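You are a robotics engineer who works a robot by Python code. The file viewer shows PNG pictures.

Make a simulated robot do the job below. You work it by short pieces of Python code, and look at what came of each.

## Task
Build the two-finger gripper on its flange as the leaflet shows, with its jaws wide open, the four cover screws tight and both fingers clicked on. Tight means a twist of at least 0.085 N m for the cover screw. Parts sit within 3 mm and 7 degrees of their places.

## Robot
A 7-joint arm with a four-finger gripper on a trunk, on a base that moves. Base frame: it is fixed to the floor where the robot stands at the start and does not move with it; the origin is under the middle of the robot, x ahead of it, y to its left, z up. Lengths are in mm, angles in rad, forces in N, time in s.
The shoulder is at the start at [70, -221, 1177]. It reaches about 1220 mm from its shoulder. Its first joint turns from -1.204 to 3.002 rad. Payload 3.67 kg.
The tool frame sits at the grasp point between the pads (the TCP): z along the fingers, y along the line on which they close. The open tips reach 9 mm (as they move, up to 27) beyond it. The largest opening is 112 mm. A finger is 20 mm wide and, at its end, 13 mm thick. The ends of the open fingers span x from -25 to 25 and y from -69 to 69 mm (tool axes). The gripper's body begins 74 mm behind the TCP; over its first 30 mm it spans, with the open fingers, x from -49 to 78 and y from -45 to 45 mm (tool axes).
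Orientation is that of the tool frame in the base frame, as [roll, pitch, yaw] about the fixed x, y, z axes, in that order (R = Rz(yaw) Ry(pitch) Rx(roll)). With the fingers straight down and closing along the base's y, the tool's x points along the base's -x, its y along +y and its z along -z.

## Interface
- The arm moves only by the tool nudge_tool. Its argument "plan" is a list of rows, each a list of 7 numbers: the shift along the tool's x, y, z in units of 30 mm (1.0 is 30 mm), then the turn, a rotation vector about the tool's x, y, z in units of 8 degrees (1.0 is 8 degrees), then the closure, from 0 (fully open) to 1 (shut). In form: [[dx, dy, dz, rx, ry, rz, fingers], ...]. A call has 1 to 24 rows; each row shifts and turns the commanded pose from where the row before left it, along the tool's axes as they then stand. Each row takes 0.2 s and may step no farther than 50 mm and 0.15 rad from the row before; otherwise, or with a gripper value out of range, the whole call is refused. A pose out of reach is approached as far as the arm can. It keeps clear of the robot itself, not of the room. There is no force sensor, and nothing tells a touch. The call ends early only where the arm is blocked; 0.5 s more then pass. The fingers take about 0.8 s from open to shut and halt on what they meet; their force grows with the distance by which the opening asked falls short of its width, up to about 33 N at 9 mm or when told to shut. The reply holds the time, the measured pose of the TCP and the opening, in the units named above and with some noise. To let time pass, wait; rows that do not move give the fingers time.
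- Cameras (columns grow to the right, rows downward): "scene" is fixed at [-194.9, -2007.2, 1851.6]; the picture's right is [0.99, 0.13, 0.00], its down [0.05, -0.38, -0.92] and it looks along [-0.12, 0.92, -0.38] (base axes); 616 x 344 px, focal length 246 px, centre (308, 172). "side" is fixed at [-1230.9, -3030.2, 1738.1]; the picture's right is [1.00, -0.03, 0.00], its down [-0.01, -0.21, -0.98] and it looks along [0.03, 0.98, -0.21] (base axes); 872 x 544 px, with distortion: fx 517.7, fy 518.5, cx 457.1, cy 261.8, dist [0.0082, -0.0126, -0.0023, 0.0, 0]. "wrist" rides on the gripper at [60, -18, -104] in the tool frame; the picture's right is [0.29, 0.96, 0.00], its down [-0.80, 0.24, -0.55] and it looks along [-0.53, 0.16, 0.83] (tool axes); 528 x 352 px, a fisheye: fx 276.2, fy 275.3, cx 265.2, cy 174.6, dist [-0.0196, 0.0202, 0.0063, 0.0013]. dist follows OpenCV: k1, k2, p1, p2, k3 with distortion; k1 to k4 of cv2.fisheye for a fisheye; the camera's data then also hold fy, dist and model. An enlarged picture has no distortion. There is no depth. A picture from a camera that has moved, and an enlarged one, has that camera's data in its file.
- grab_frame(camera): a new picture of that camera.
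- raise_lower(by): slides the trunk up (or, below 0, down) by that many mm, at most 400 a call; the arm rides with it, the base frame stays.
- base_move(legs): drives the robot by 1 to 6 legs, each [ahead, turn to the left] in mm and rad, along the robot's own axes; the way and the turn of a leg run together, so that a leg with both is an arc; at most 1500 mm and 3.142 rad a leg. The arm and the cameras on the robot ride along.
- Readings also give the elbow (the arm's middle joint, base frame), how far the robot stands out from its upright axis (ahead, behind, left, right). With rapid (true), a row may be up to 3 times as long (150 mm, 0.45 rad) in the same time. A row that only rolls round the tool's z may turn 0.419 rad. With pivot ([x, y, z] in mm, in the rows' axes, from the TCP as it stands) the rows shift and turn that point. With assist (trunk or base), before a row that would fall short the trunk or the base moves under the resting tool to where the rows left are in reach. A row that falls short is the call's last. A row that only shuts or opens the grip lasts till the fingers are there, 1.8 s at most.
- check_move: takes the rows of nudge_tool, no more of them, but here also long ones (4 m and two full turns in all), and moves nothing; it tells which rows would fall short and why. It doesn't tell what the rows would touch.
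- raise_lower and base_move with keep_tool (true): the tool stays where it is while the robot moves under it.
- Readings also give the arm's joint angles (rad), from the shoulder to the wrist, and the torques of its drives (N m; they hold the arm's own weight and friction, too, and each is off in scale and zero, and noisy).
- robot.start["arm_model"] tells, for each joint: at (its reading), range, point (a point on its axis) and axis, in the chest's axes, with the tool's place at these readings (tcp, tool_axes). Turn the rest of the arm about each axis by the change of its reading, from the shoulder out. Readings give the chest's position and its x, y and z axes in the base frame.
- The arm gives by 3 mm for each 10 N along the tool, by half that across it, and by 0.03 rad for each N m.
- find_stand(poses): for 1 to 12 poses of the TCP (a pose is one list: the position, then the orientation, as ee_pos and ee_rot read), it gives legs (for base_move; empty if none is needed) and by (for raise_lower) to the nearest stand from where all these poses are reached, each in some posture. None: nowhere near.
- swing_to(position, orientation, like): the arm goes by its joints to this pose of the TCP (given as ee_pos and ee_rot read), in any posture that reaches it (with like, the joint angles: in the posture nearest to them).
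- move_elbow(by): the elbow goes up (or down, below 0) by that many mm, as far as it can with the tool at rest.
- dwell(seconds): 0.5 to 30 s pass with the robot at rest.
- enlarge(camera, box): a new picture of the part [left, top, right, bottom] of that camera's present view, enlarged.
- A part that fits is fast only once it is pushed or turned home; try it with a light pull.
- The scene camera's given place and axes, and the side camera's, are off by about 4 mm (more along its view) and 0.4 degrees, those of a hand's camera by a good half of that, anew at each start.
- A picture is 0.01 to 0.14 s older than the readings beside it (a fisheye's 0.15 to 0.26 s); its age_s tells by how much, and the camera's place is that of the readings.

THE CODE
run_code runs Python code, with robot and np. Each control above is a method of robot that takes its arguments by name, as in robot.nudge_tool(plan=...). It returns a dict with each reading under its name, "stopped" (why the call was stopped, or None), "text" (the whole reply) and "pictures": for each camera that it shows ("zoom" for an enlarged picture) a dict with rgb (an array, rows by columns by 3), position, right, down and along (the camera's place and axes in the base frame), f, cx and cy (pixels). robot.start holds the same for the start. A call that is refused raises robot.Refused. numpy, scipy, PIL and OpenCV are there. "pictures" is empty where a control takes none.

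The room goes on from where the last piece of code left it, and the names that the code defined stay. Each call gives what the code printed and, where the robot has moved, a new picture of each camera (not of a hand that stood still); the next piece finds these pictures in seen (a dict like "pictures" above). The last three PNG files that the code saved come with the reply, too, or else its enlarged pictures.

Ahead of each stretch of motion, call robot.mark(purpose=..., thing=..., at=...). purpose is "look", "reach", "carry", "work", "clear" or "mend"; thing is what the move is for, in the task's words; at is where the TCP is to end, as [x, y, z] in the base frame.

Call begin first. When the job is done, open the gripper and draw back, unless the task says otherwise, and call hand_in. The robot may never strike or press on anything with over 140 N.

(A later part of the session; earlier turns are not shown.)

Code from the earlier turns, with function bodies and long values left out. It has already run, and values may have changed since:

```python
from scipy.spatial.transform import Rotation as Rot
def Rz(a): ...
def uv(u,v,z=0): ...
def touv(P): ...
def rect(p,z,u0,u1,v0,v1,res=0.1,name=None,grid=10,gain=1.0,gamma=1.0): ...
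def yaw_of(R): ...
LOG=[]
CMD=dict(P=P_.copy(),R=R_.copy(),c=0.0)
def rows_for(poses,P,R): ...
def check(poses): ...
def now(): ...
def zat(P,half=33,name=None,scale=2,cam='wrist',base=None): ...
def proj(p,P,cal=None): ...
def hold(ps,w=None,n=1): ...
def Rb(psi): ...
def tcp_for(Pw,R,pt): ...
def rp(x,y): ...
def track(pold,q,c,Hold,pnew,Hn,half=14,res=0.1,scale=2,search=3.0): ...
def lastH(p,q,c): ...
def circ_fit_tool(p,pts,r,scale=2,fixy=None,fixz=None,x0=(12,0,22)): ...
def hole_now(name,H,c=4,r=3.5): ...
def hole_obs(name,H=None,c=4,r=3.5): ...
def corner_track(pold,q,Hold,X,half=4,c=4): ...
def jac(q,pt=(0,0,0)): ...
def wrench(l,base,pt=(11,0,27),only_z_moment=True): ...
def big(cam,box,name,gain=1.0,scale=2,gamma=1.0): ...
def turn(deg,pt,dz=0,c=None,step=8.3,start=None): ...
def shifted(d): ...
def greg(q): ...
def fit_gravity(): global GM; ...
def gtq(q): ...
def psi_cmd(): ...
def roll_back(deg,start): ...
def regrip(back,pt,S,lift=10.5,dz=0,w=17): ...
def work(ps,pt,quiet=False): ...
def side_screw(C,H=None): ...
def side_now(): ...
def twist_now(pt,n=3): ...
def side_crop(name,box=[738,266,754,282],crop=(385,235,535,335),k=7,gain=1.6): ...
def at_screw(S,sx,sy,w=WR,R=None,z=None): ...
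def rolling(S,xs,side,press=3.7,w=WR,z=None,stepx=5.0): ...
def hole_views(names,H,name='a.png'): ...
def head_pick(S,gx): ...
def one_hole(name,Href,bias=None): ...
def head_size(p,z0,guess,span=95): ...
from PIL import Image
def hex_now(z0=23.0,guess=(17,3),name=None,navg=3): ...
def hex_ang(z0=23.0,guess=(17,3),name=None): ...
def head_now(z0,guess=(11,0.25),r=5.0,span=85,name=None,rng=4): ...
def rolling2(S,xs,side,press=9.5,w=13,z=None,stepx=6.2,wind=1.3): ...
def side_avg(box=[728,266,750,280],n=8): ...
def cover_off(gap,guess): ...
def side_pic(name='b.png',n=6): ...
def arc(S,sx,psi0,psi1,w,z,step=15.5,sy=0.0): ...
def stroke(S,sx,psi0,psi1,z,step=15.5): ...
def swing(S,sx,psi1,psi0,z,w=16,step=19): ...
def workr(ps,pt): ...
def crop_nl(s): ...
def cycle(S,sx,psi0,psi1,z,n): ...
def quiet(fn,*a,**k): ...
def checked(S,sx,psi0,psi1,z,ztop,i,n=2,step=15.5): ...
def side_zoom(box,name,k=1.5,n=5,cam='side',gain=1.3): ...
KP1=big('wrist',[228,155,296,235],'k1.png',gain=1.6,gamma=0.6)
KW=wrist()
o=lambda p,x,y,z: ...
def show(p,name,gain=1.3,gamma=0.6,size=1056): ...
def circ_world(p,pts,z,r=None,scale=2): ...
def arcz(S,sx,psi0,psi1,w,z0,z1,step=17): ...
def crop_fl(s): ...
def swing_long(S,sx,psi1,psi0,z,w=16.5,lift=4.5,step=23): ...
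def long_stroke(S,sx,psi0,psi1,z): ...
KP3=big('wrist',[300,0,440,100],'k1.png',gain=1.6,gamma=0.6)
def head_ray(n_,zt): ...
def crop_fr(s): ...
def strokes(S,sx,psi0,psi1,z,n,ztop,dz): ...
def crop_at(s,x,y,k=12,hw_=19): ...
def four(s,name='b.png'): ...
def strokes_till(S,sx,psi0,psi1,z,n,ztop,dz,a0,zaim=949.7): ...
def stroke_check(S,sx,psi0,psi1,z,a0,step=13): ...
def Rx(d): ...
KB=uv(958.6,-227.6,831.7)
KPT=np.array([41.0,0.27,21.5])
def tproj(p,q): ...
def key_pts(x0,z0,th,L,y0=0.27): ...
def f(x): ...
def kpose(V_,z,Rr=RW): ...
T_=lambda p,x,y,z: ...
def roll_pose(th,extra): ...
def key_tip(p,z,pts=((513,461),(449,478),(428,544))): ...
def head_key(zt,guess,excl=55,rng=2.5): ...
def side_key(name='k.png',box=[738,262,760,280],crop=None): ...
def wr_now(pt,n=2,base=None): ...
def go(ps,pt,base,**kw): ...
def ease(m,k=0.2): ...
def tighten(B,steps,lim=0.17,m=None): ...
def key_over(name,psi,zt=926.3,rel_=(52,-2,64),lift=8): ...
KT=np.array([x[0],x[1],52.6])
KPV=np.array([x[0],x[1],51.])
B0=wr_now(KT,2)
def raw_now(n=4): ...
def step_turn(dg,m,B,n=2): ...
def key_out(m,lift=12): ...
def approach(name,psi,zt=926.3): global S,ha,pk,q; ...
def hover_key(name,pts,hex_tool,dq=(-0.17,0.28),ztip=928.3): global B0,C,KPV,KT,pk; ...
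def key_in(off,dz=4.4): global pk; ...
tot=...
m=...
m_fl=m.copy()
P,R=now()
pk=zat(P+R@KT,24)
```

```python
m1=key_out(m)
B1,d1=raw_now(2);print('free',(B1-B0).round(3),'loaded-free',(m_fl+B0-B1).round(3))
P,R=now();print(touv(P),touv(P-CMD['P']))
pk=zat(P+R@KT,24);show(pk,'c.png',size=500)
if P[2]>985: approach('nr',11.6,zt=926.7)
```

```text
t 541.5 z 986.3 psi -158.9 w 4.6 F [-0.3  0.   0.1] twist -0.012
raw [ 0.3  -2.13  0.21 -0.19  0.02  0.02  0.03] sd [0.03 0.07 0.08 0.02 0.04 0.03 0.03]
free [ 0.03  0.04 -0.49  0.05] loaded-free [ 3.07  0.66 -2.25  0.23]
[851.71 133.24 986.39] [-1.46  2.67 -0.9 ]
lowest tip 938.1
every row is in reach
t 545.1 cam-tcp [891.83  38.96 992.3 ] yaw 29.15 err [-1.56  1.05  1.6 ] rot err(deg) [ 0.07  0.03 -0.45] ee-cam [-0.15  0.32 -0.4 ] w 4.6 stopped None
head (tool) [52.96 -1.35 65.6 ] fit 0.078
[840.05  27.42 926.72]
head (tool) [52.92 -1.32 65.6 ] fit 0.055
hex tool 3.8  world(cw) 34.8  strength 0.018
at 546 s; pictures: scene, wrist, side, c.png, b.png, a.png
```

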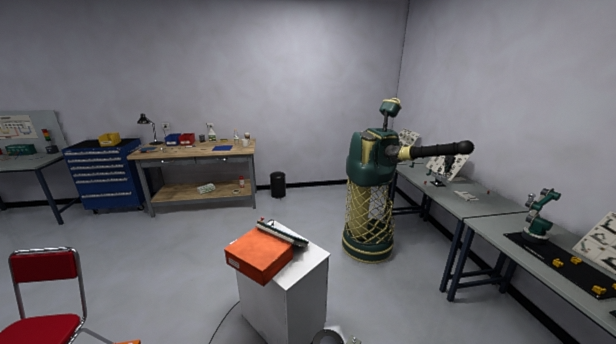

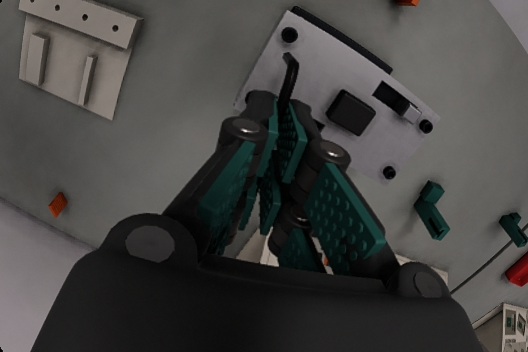

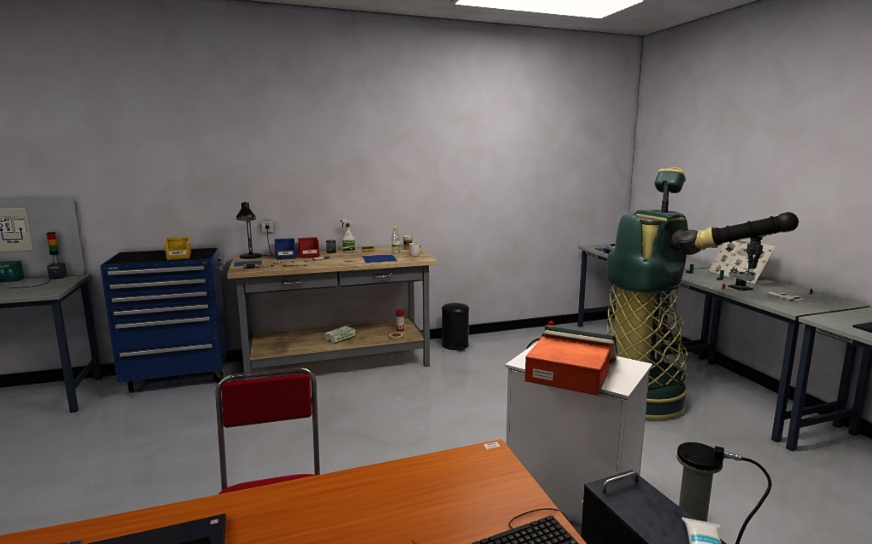

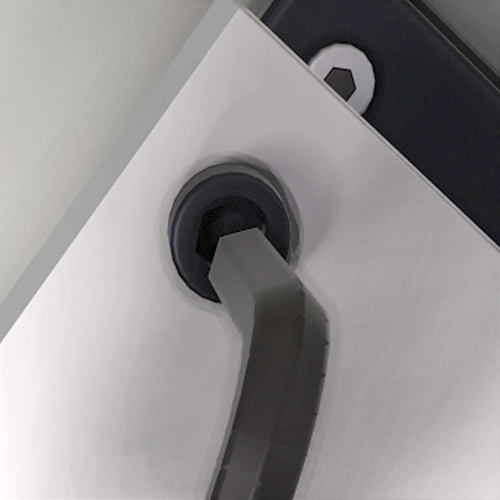

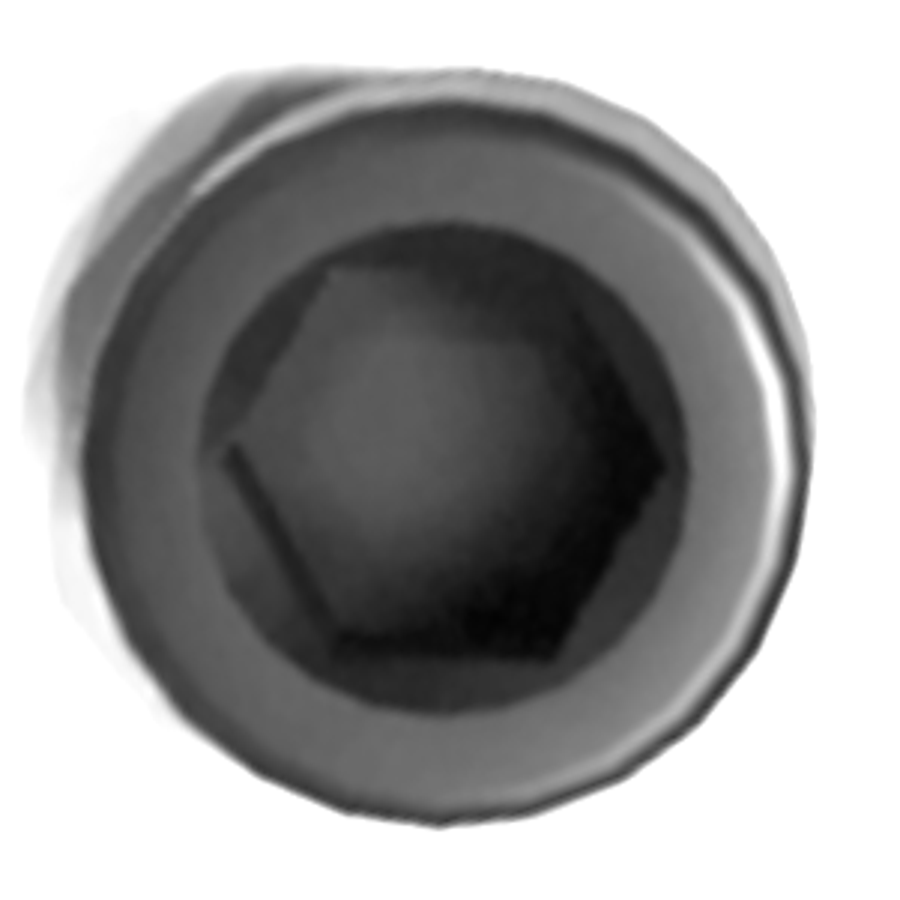

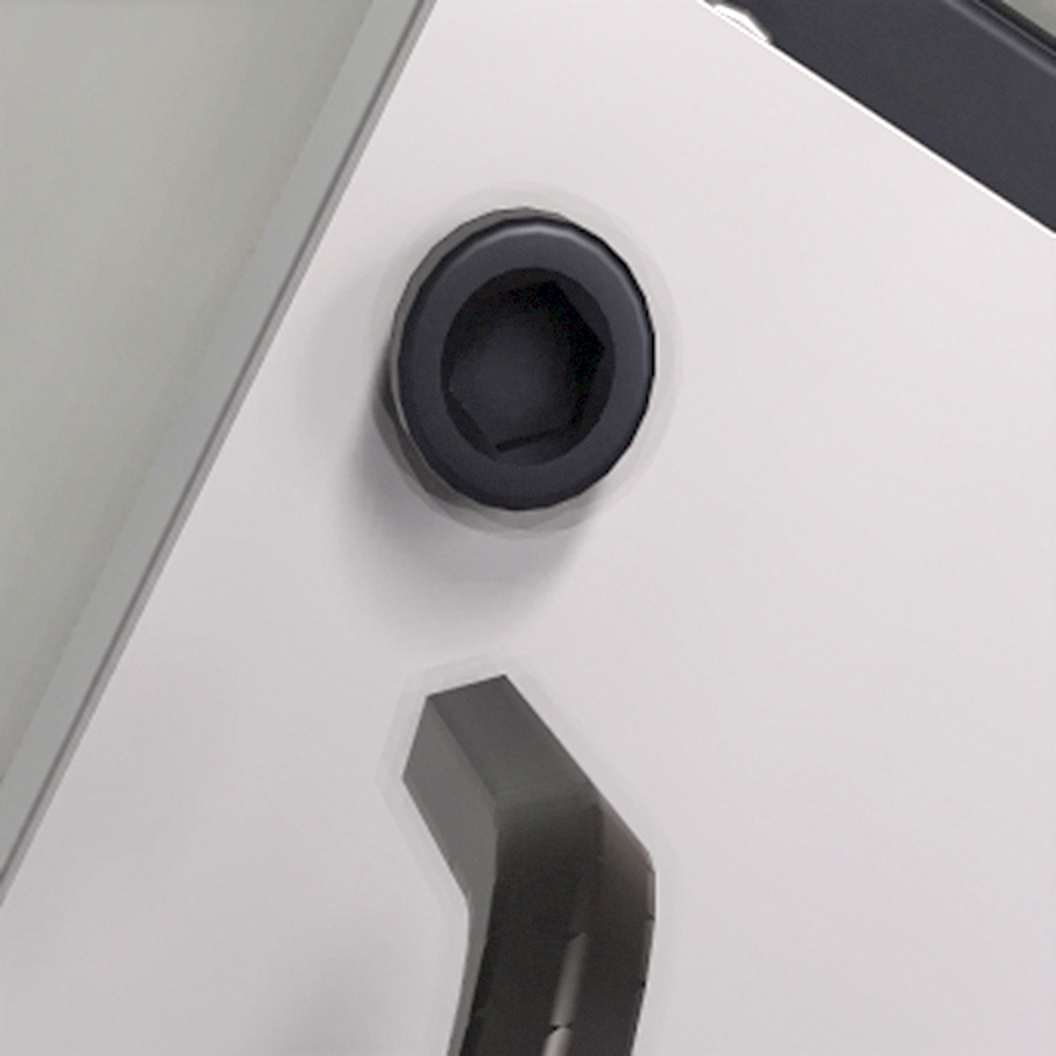

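```python
hover_key('near-right cover screw',((504,674),(427,696),(403,777)),1.6,dq=(-0.1,0.24),ztip=928.9)
for a in (120,240,270):
    print(a,robot.check_move(plan=rows_for(turn(a,KPV,step=15),CMD['P'],CMD['R']))['text'])
```

```text
52.6 [41.18 -0.08] ang -0.5 scale 0.987
yaw change -1.1000000000000014
t 546.8 cam-tcp [881.1   35.33 980.9 ] yaw 28.24 err [-1.16  1.43  1.02] rot err(deg) [ 0.18 -0.01 -0.26] ee-cam [ 1.21  1.   -1.7 ] w 4.6 stopped None
   F [-0.2  0.1  0.6] twist -0.008
head under key [40.75 -0.38 55.4 ] r 4.81 fit 0.100 off [-0.42 -0.31]
120 every row is in reach
240 every row is in reach
270 every row is in reach
at 548 s; pictures: scene, wrist, side, a.png
```

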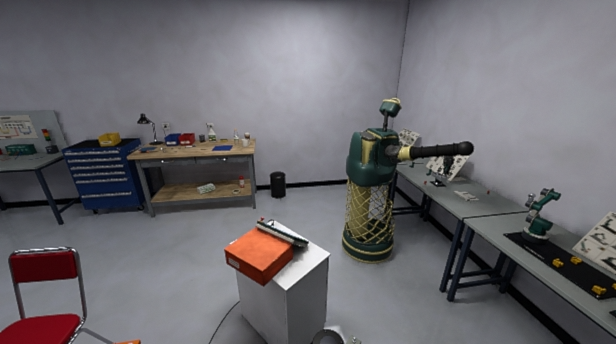

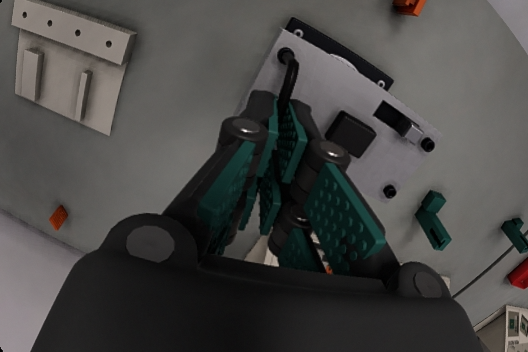

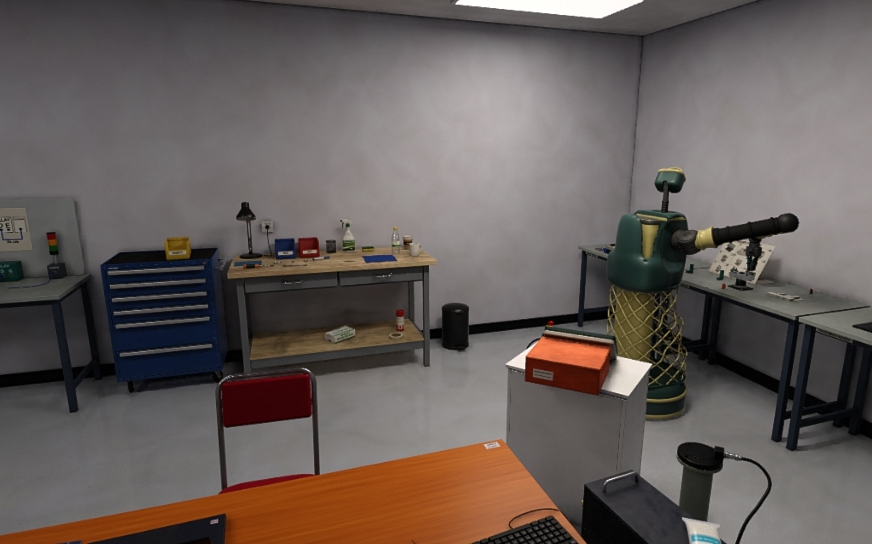

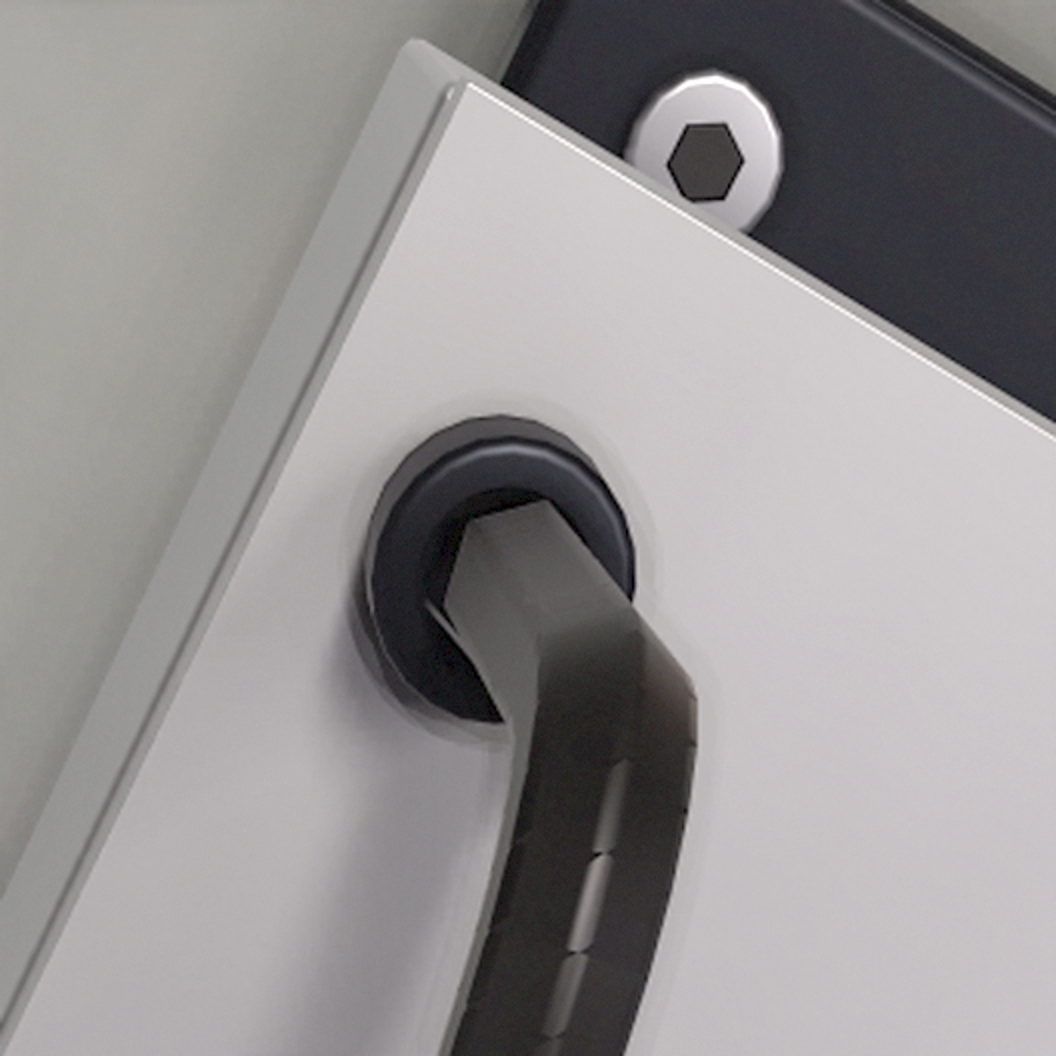

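```python
m=key_in([-0.4,-0.3],dz=4.8)
m=wr_now(KT,1,B0)
P,R=now();pk=zat(P+R@KT,24);show(pk,'a.png');print(touv(P))
s=side_avg();four(s)
```

```text
t 548.9 z 976.9 psi 10.2 w 4.6 F [-1.8  0.4 -2.1] twist -0.008
   F [-1.8  0.5 -2.8] twist -0.006
[879.87  35.31 976.94]
at 549 s; pictures: scene, wrist, side, a.png, b.png
```

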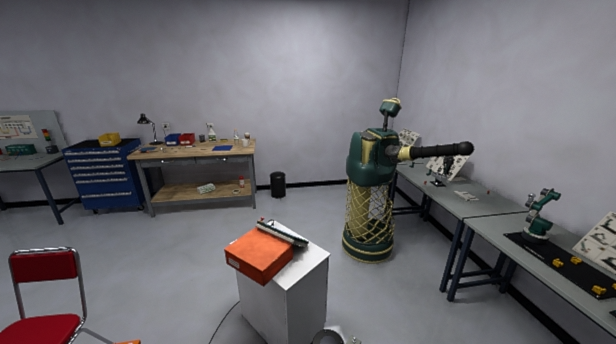

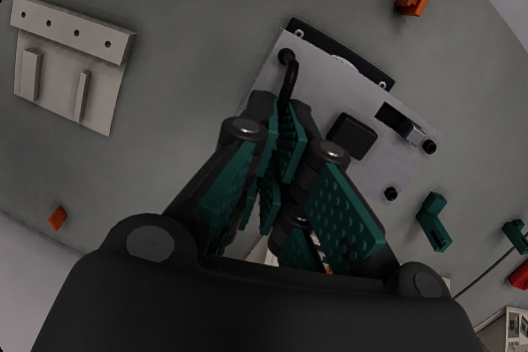

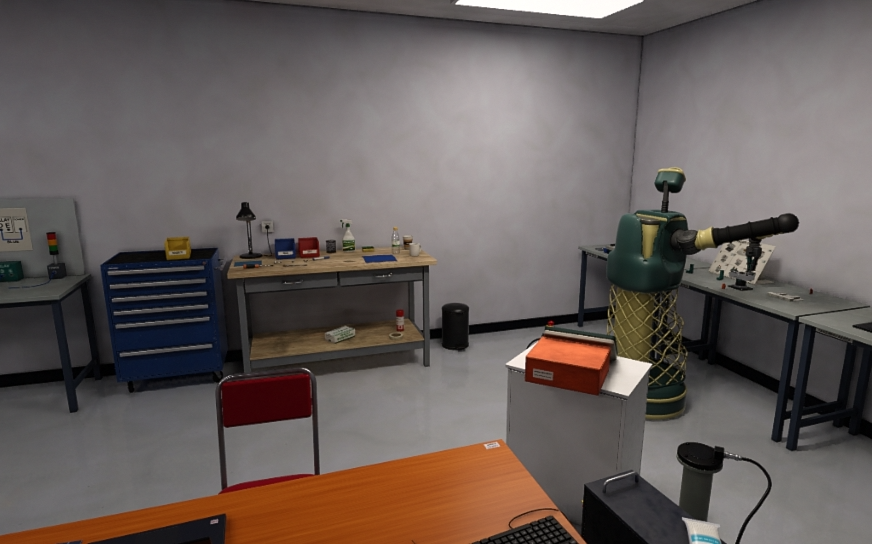

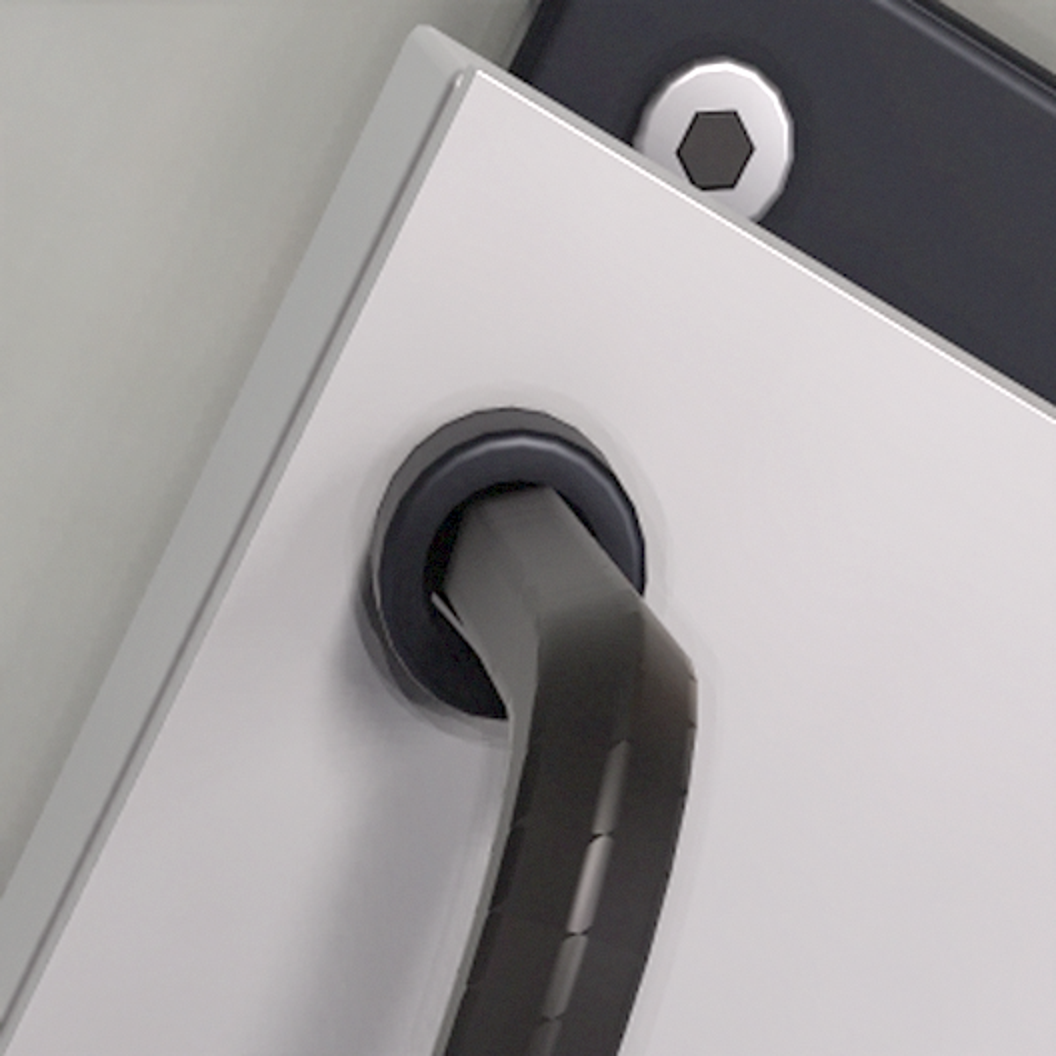

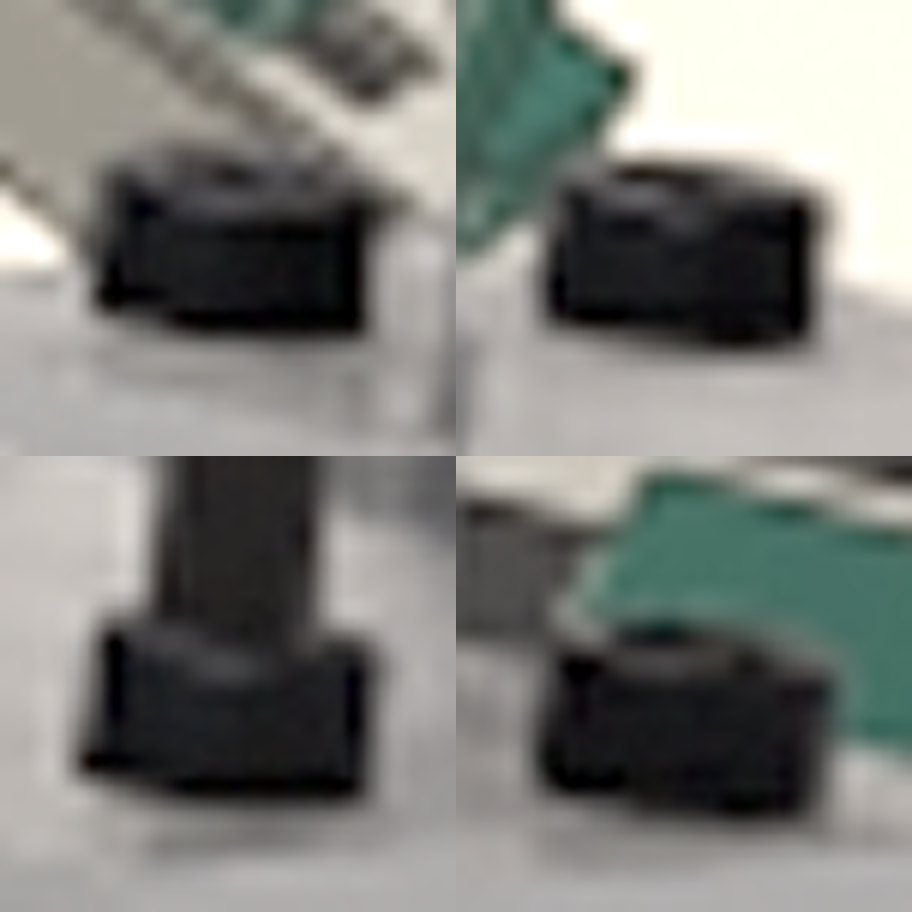

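```python
m=go(hold(turn(32,KPV,dz=-0.5,start=ease(m,0.3))),KT,B0)
tot=32
if m[2]>-5:
    for dg in (56,56,48):
        m=go(hold(turn(dg,KPV,dz=-0.2,start=ease(m))),KT,B0);tot+=dg
        if m[3]>0.13 or np.hypot(m[0],m[1])>6 or m[2]<-6: break
print(tot)
P,R=now();pk=zat(P+R@KT,24);show(pk,'a.png')
```

```text
t 550.6 z 975.9 psi -21.7 w 4.6 F [-2.6  0.2 -1.8] twist 0.014
t 552.4 z 976.0 psi -77.9 w 4.6 F [-0.6  4.4 -4.2] twist -0.077
t 554.3 z 976.0 psi -133.6 w 4.6 F [ 3.9  2.1 -2.2] twist 0.038
t 556.0 z 975.3 psi -181.6 w 4.6 F [ 4.6  0.3 -1.6] twist 0.106
192
at 556 s; pictures: scene, wrist, side, a.png
```

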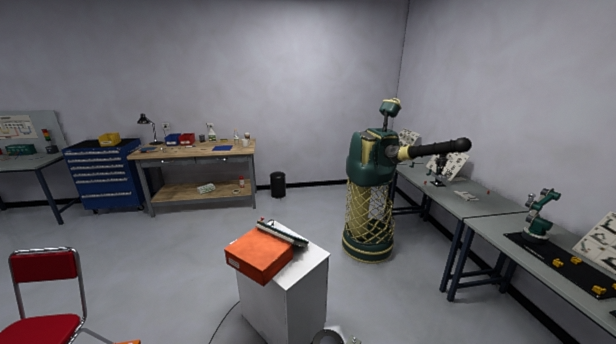

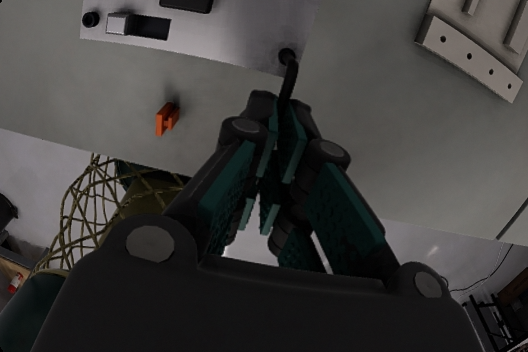

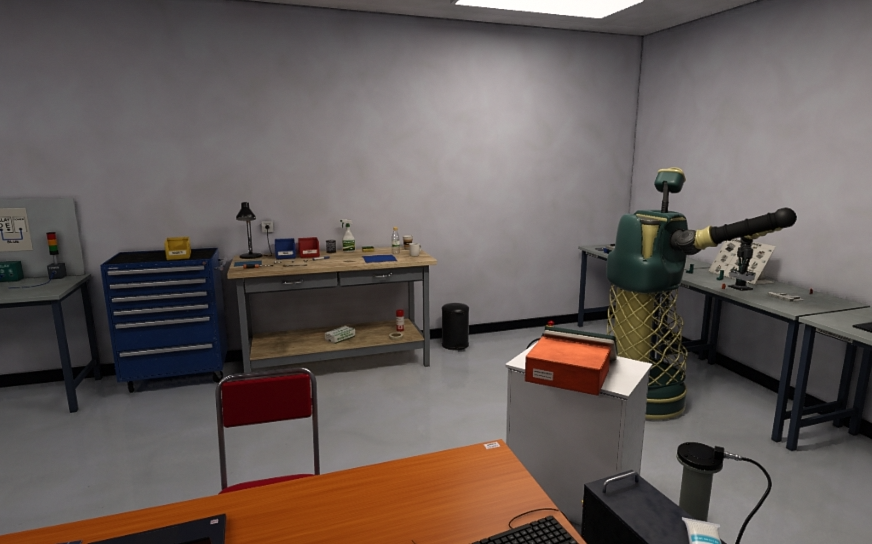

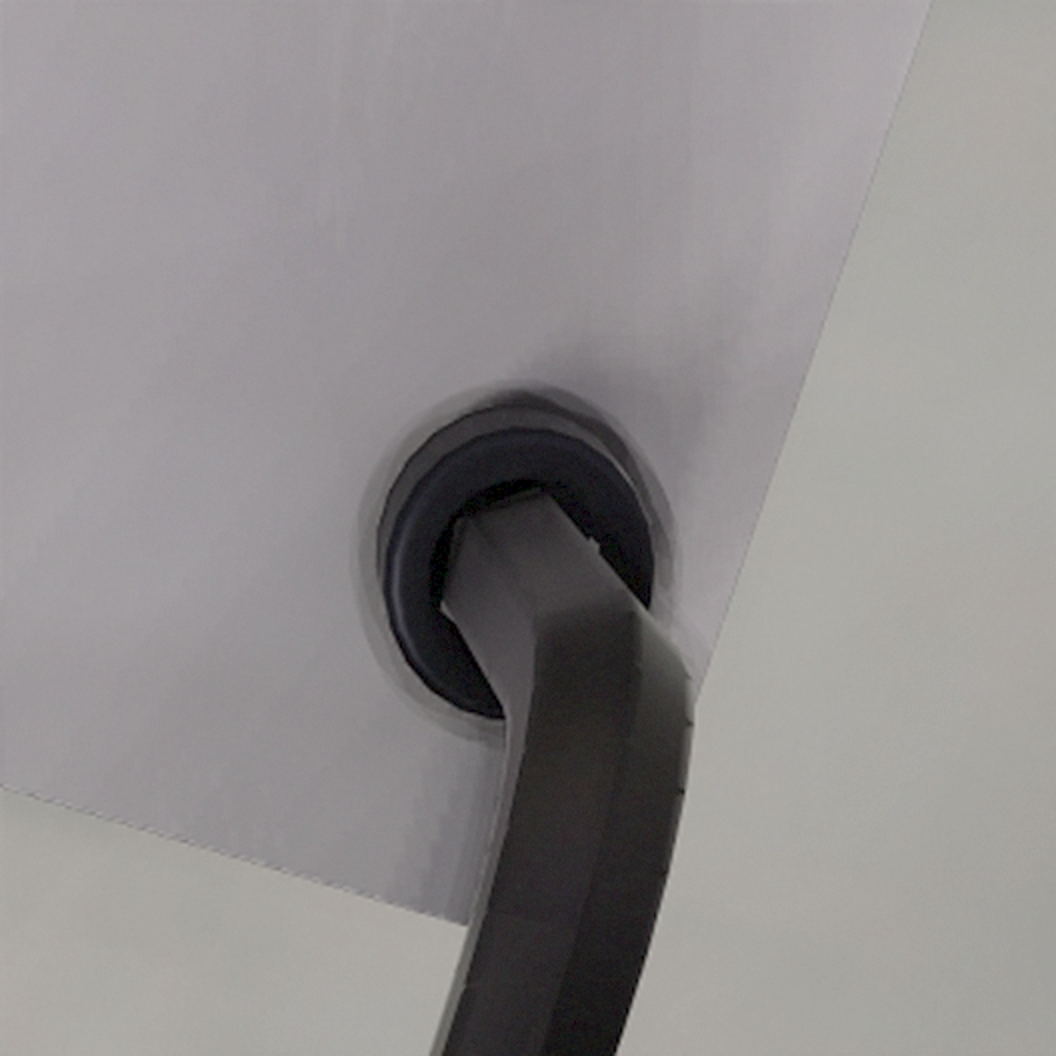

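```python
for dg in (24,24,16,14):
    m=step_turn(dg,m,B0,3);tot+=dg
    if m[3]>0.18 or np.hypot(m[0],m[1])>6: break
print(tot);m_nr=m.copy()
P,R=now();pk=zat(P+R@KT,24);show(pk,'a.png',size=600)
```

```text
t 557.0 z 974.9 psi 154.6 w 4.6 F [ 1.8 -0.4 -1.3] twist 0.105
raw [ 0.07 -1.82 -0.55 -0.99 -0.33  0.15  0.11] sd [0.04 0.09 0.04 0.07 0.04 0.03 0.01]
   mean F [ 1.6 -0.9 -1.2] twist 0.100
t 559.4 z 975.3 psi 130.7 w 4.6 F [ 1.9 -0.4 -1.7] twist 0.296
raw [ 0.19 -1.57 -0.66 -1.17 -0.29  0.32  0.21] sd [0.18 0.38 0.19 0.15 0.04 0.03 0.02]
   mean F [ 1.5 -1.3 -0.9] twist 0.226
240
at 561 s; pictures: scene, wrist, side, a.png
```

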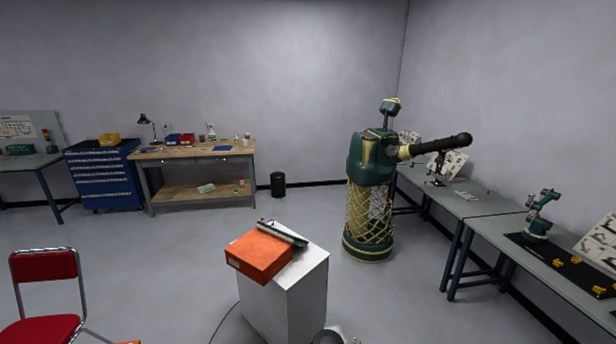

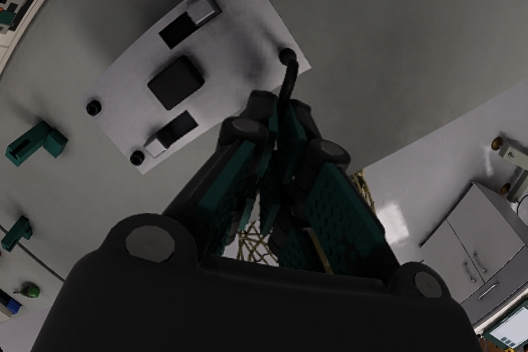

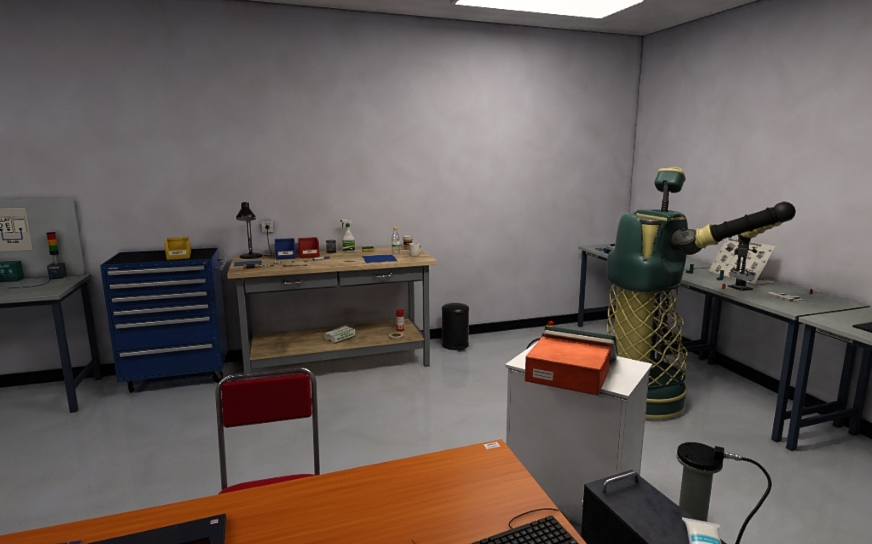

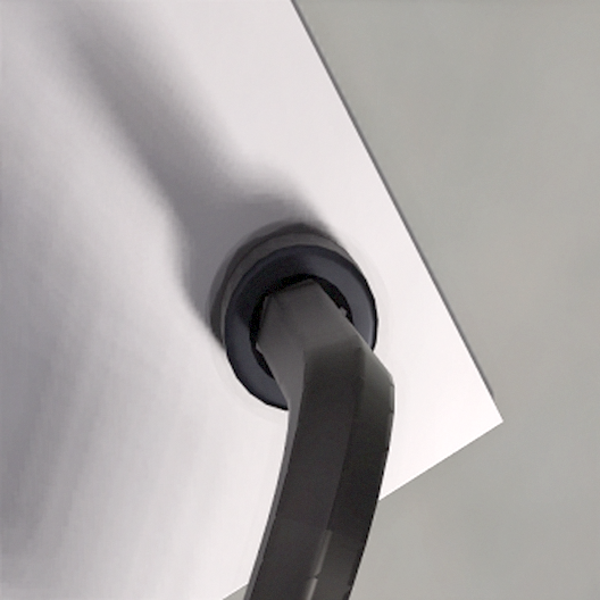

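```python
m1=key_out(m)
B1,d1=raw_now(2);print('free',(B1-B0).round(3),'loaded-free',(m_nr+B0-B1).round(3))
for l in LOG:
    if 484<l['t']<500:
        F,M,_=wrench(l,gtq(l['q']),KT);print(l['t'],'psi %.1f z %.1f'%(yaw_of(l['R'])-18,l['P'][2]),(l['tq']-gtq(l['q'])).round(2),F.round(1),'%.3f'%M)
P,R=now();pk=zat(P+R@KT,24);show(pk,'a.png',size=600)
```

```text
t 562.2 z 987.7 psi 133.7 w 4.6 F [0.4 0.3 0.2] twist 0.049
raw [ 0.41 -2.37  0.05 -0.12 -0.02 -0.    0.01] sd [0.07 0.03 0.03 0.08 0.02 0.   0.03]
free [0.2  0.07 0.17 0.01] loaded-free [ 1.26 -1.41 -1.07  0.22]
484.2 psi -190.5 z 975.1 [ 1.48 -0.78  1.04 -0.64 -0.05 -0.16  0.05] [0.2 0.4 2.7] 0.063
484.7 psi -190.6 z 975.0 [ 0.58 -0.96  1.83 -0.94 -0.13 -0.46 -0.09] [1.  1.3 2. ] -0.031
485.3 psi -193.4 z 975.0 [ 0.58 -0.05  0.8  -1.08 -0.04 -0.18  0.  ] [0.7 0.3 1.7] 0.039
485.8 psi -195.7 z 975.2 [ 1.6  -0.62  1.07 -0.72 -0.07 -0.23 -0.06] [0.3 0.7 2.7] -0.022
486.3 psi -197.3 z 975.7 [ 1.11 -0.66  1.76 -0.76  0.11 -0.58  0.  ] [0.6 2.1 2.3] 0.099
486.9 psi 160.9 z 972.7 [ 2.28 -0.33  2.03  0.13  0.48 -0.2   0.11] [-1.9  1.9  5.2] 0.168
487.6 psi 158.7 z 973.7 [ 0.13 -0.17  1.4   0.86  0.59 -0.08  0.12] [-2.2  1.8  2.3] 0.163
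488.3 psi 156.6 z 974.1 [0.87 0.1  1.05 0.37 0.47 0.06 0.04] [-2.   1.   3.2] 0.069
489.9 psi 151.8 z 973.6 [ 0.36  0.75  0.85  0.36  0.55 -0.03  0.05] [-1.8  1.4  2.1] 0.097
490.5 psi 145.6 z 974.2 [ 1.    1.35  0.85 -0.54  0.19  0.09  0.21] [-0.5  0.   2.8] 0.209
492.1 psi 139.7 z 973.6 [ 0.74  0.34  0.63 -1.6  -0.08  0.4   0.24] [ 0.2 -1.7  3.8] 0.206
493.7 psi 133.5 z 974.0 [ 2.19  1.16  1.23 -2.23 -0.21 -0.23  0.15] [ 1.7 -0.   3.9] 0.209
495.2 psi 128.0 z 973.6 [ 1.87  1.68  1.11 -2.46 -0.03 -0.17  0.07] [1.3 0.2 4.3] 0.157
495.8 psi 121.8 z 974.1 [ 2.58  2.45  0.64 -1.64 -0.09  0.49  0.23] [-0.1 -1.7  5.8] 0.204
498.0 psi 124.1 z 986.6 [ 1.62  0.83  1.49 -1.2   0.07  0.07 -0.  ] [-0.4  0.4  4.7] 0.015
at 563 s; pictures: scene, wrist, side, a.png
```

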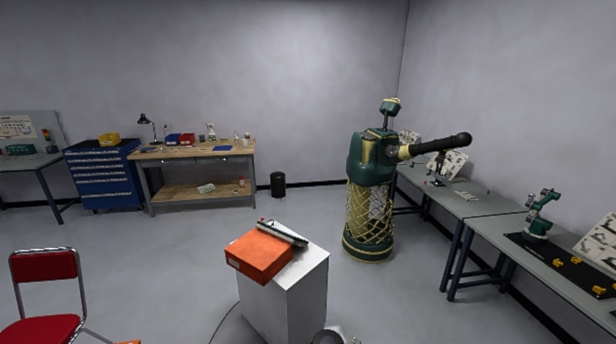

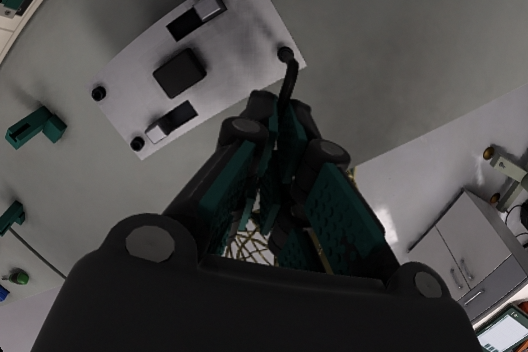

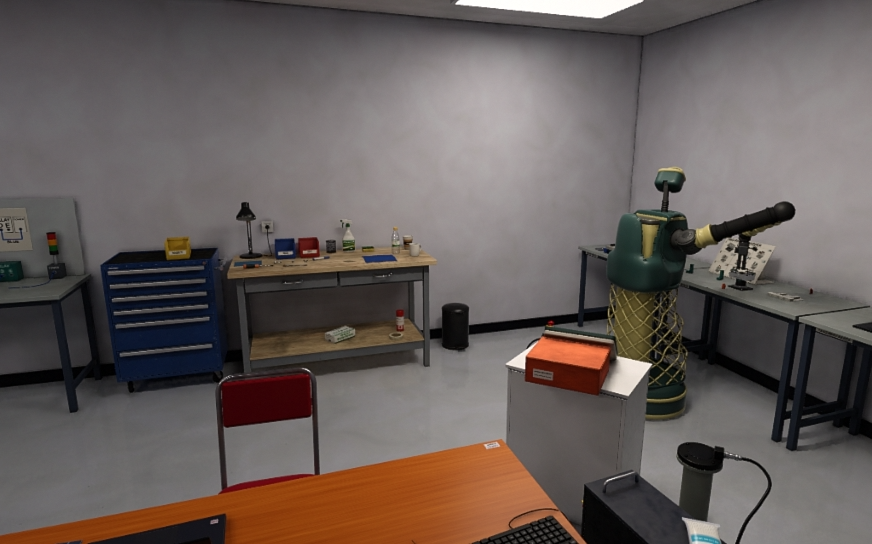

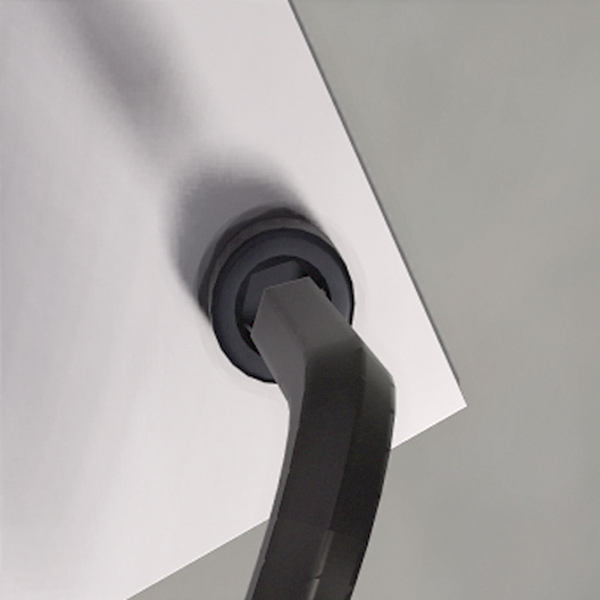

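```python
pics={k:v for k,v in globals().items() if isinstance(v,dict) and 'rgb' in v and 'position' in v}
for k,v in pics.items():
    try:
        u=proj(v,uv(970,-200,829));H,W=v['rgb'].shape[:2]
        if 0<u[0]<W and 0<u[1]<H and (uv(970,-200,829)-v['position'])@np.array(v['along'])>0: print(k,touv(v['position']).round(0),v['rgb'].shape,np.round(u),round(v['f']))
    except Exception as e: print(k,e)
ps_=side_zoom([765,275,815,305],'a.png')
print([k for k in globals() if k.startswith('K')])
```

```text
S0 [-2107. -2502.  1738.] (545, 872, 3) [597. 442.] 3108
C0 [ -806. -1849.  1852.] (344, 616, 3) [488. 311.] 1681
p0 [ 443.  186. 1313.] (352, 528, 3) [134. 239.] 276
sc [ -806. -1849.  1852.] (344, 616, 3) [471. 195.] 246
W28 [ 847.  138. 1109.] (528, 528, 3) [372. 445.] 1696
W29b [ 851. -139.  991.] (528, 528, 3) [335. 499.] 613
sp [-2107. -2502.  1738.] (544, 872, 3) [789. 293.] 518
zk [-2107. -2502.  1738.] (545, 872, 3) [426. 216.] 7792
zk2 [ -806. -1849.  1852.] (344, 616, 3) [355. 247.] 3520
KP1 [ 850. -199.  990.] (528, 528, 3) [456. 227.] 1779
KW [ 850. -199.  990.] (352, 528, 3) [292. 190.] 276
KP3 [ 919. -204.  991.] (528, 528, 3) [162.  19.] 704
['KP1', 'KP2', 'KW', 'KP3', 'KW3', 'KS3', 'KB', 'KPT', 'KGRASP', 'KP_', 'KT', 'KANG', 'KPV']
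at 563 s; pictures: a.png
```

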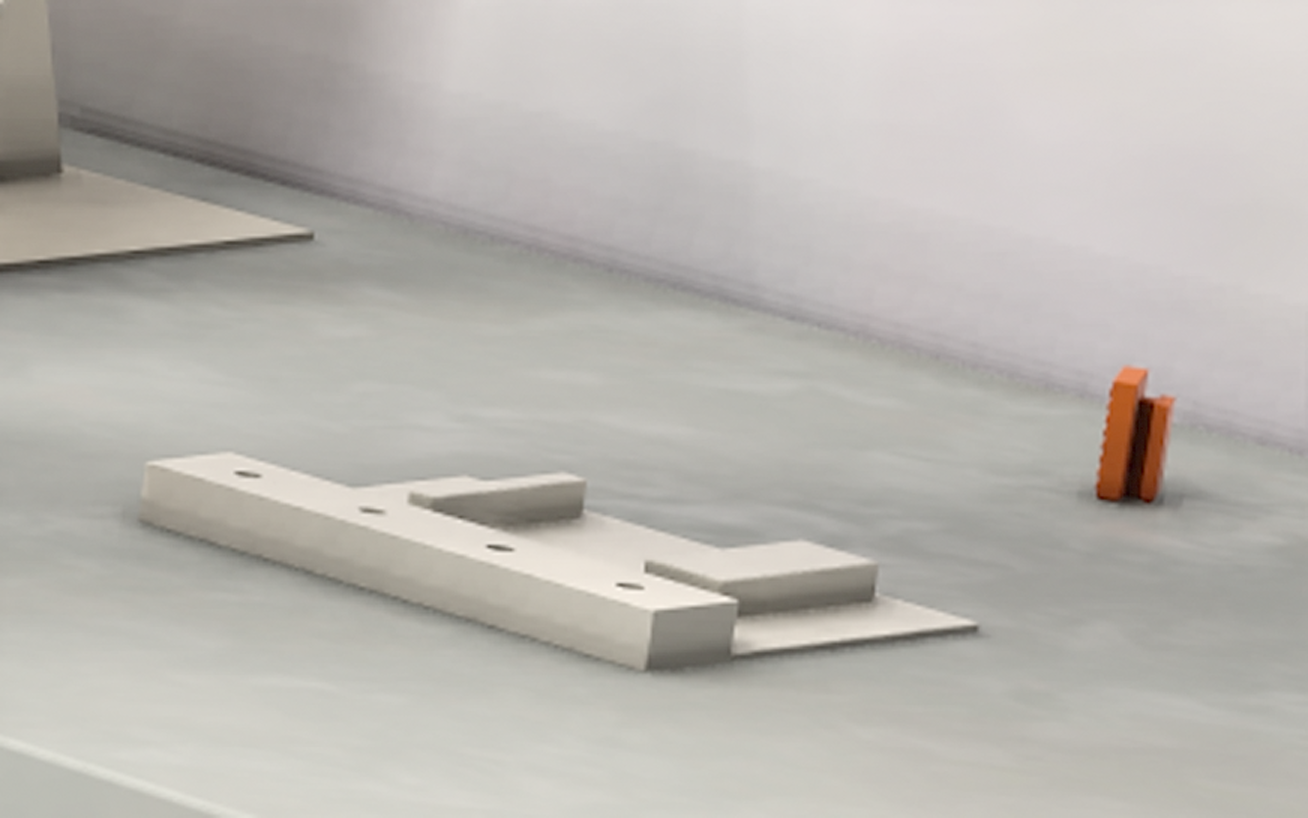

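```python
a=rect(KP3,829.3,900,1040,-270,-110,res=0.18,gain=1.3,gamma=0.7)
b=rect(KW,829.3,900,1040,-270,-110,res=0.18,gain=1.3,gamma=0.7)
Image.fromarray(np.hstack([a,b])).save('a.png')
rect(KP1,829.3,930,1010,-250,-170,res=0.09,name='b.png',gain=1.3,gamma=0.7)
print(KB,KPT)
```

```text
[982.02  79.76 831.7 ] [41.    0.27 21.5 ]
at 563 s; pictures: a.png, b.png
```

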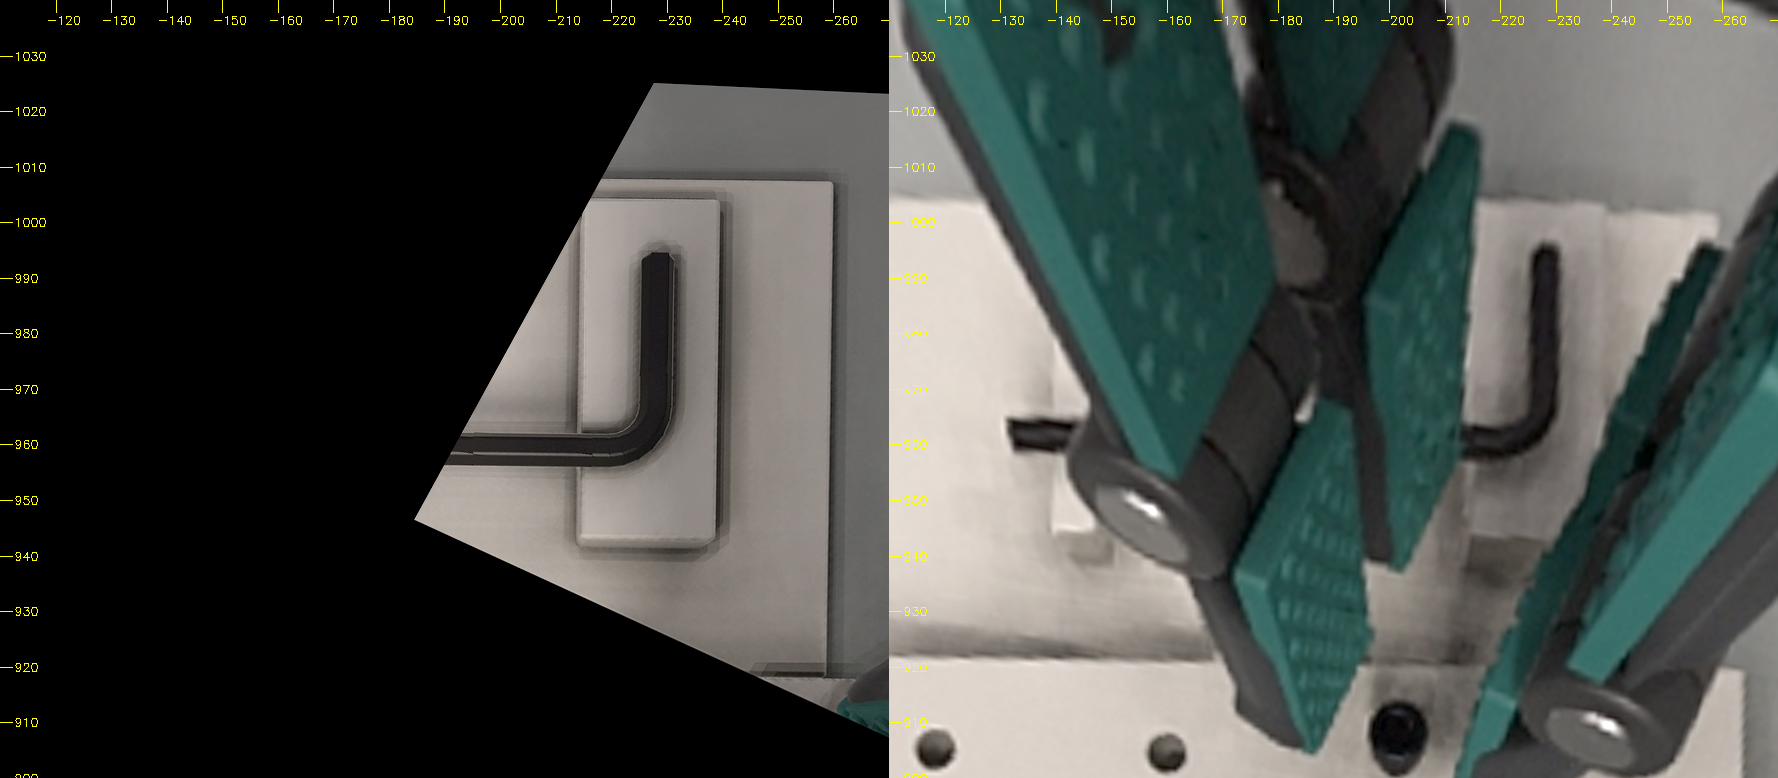

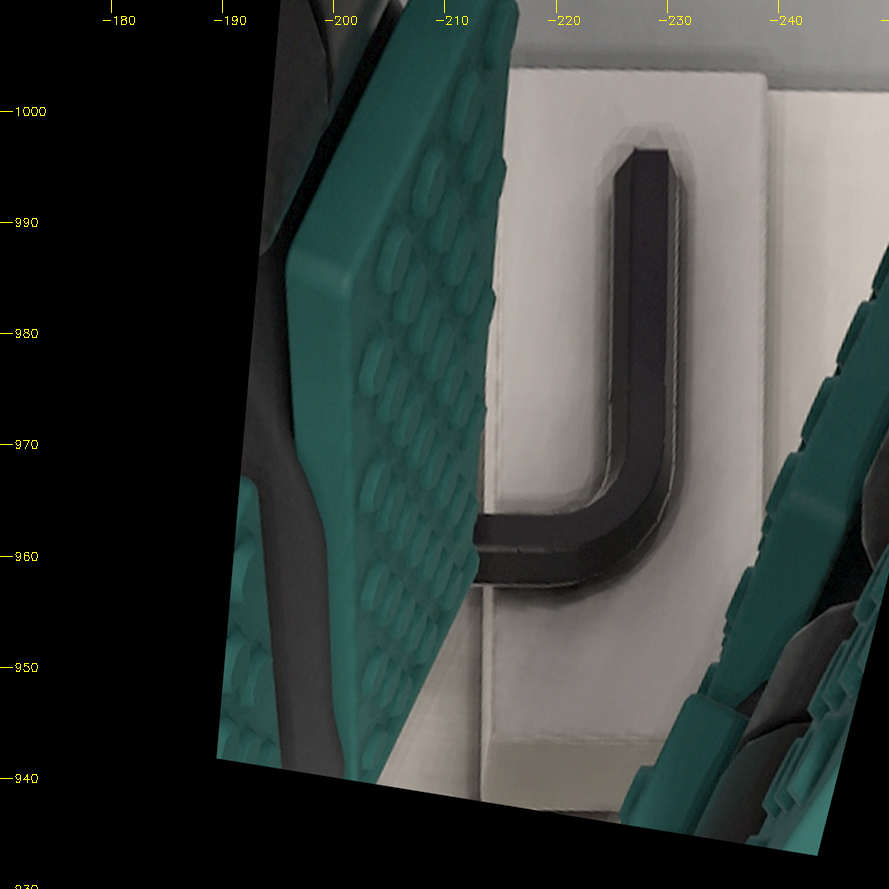

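```python
RK2=Rb(-271)@Rx(20)
print(touv(RK2[:,0]),touv(RK2[:,1]),touv(RK2[:,2]))
KA=np.array([41.2,0.1,19.5])
def bez(pts,R1,c1,n=None,step=40,rs=0.13,rfrac=(0,1),cfrac=(0,1),dyaw=None):
    """smooth path along a Bezier curve from the present commanded pose"""
    from math import comb
    pts=np.array([CMD['P']]+list(pts));k=len(pts)-1;t=np.linspace(0,1,400)
    B=sum(comb(k,i)*(t**i*(1-t)**(k-i))[:,None]*pts[i] for i in range(k+1))
    L=np.r_[0,np.cumsum(np.linalg.norm(np.diff(B,axis=0),axis=1))]
    R0,c0=CMD['R'],CMD['c'];Ry=Rz(dyaw)@R0 if dyaw is not None else R0
    rv=Rot.from_matrix(R1@Ry.T).as_rotvec();ang=np.linalg.norm(rv)+(abs(np.radians(dyaw)) if dyaw is not None else 0)
    n=n or int(np.ceil(max(L[-1]/step,ang/rs/(rfrac[1]-rfrac[0]))))+1
    w=np.ones(n);w[0]=w[-1]=0.5;s=np.cumsum(w)/w.sum();out=[]
    for x in s:
        P=np.array([np.interp(x*L[-1],L,B[:,j]) for j in range(3)])
        a=np.clip((x-rfrac[0])/(rfrac[1]-rfrac[0]),0,1);b=np.clip((x-cfrac[0])/(cfrac[1]-cfrac[0]),0,1)
        out.append((P,Rot.from_rotvec(rv*a).as_matrix()@(Rz(dyaw*a) if dyaw is not None else np.eye(3))@R0,c0+(c1-c0)*b))
    return out
Ph=tcp_for(uv(1000,-225.6,868),RK2,KA)-uv(-0.5,1.0,0.5)
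ps=hold(bez([uv(835,10,1012),uv(960,-170,1000),Ph],RK2,1.0,rfrac=(0.1,0.9)),n=2)
for P,R,c in ps: print(touv(P),touv(P+R@KT))
check(ps);Image.new('RGB',(8,8)).save('a.png')
```

```text
[-0.02 -1.    0.  ] [-0.94  0.02 -0.34] [ 0.34 -0.01 -0.94]
[821.3   38.78 992.23] [849.96   9.22 939.63]
[841.54   6.57 997.09] [869.7  -24.27 944.94]
[862.9  -25.33 996.87] [890.02 -58.2  945.42]
[884.78 -56.63 992.92] [910.61 -91.43 942.08]
[906.92 -87.07 985.35] [ 931.23 -123.65  935.03]
[ 929.08 -116.17  973.71] [ 951.67 -154.38  923.79]
[ 950.82 -143.03  957.05] [ 971.51 -182.67  907.42]
[ 971.2  -165.85  933.99] [ 989.84 -206.71  884.54]
[ 988.25 -181.4   903.51] [1005.59 -222.89  854.11]
[ 994.64 -185.29  885.86] [1011.98 -226.78  836.46]
[ 994.64 -185.29  885.86] [1011.98 -226.78  836.46]
[ 994.64 -185.29  885.86] [1011.98 -226.78  836.46]
every row is in reach
at 563 s; pictures: scene, wrist, side, a.png
```

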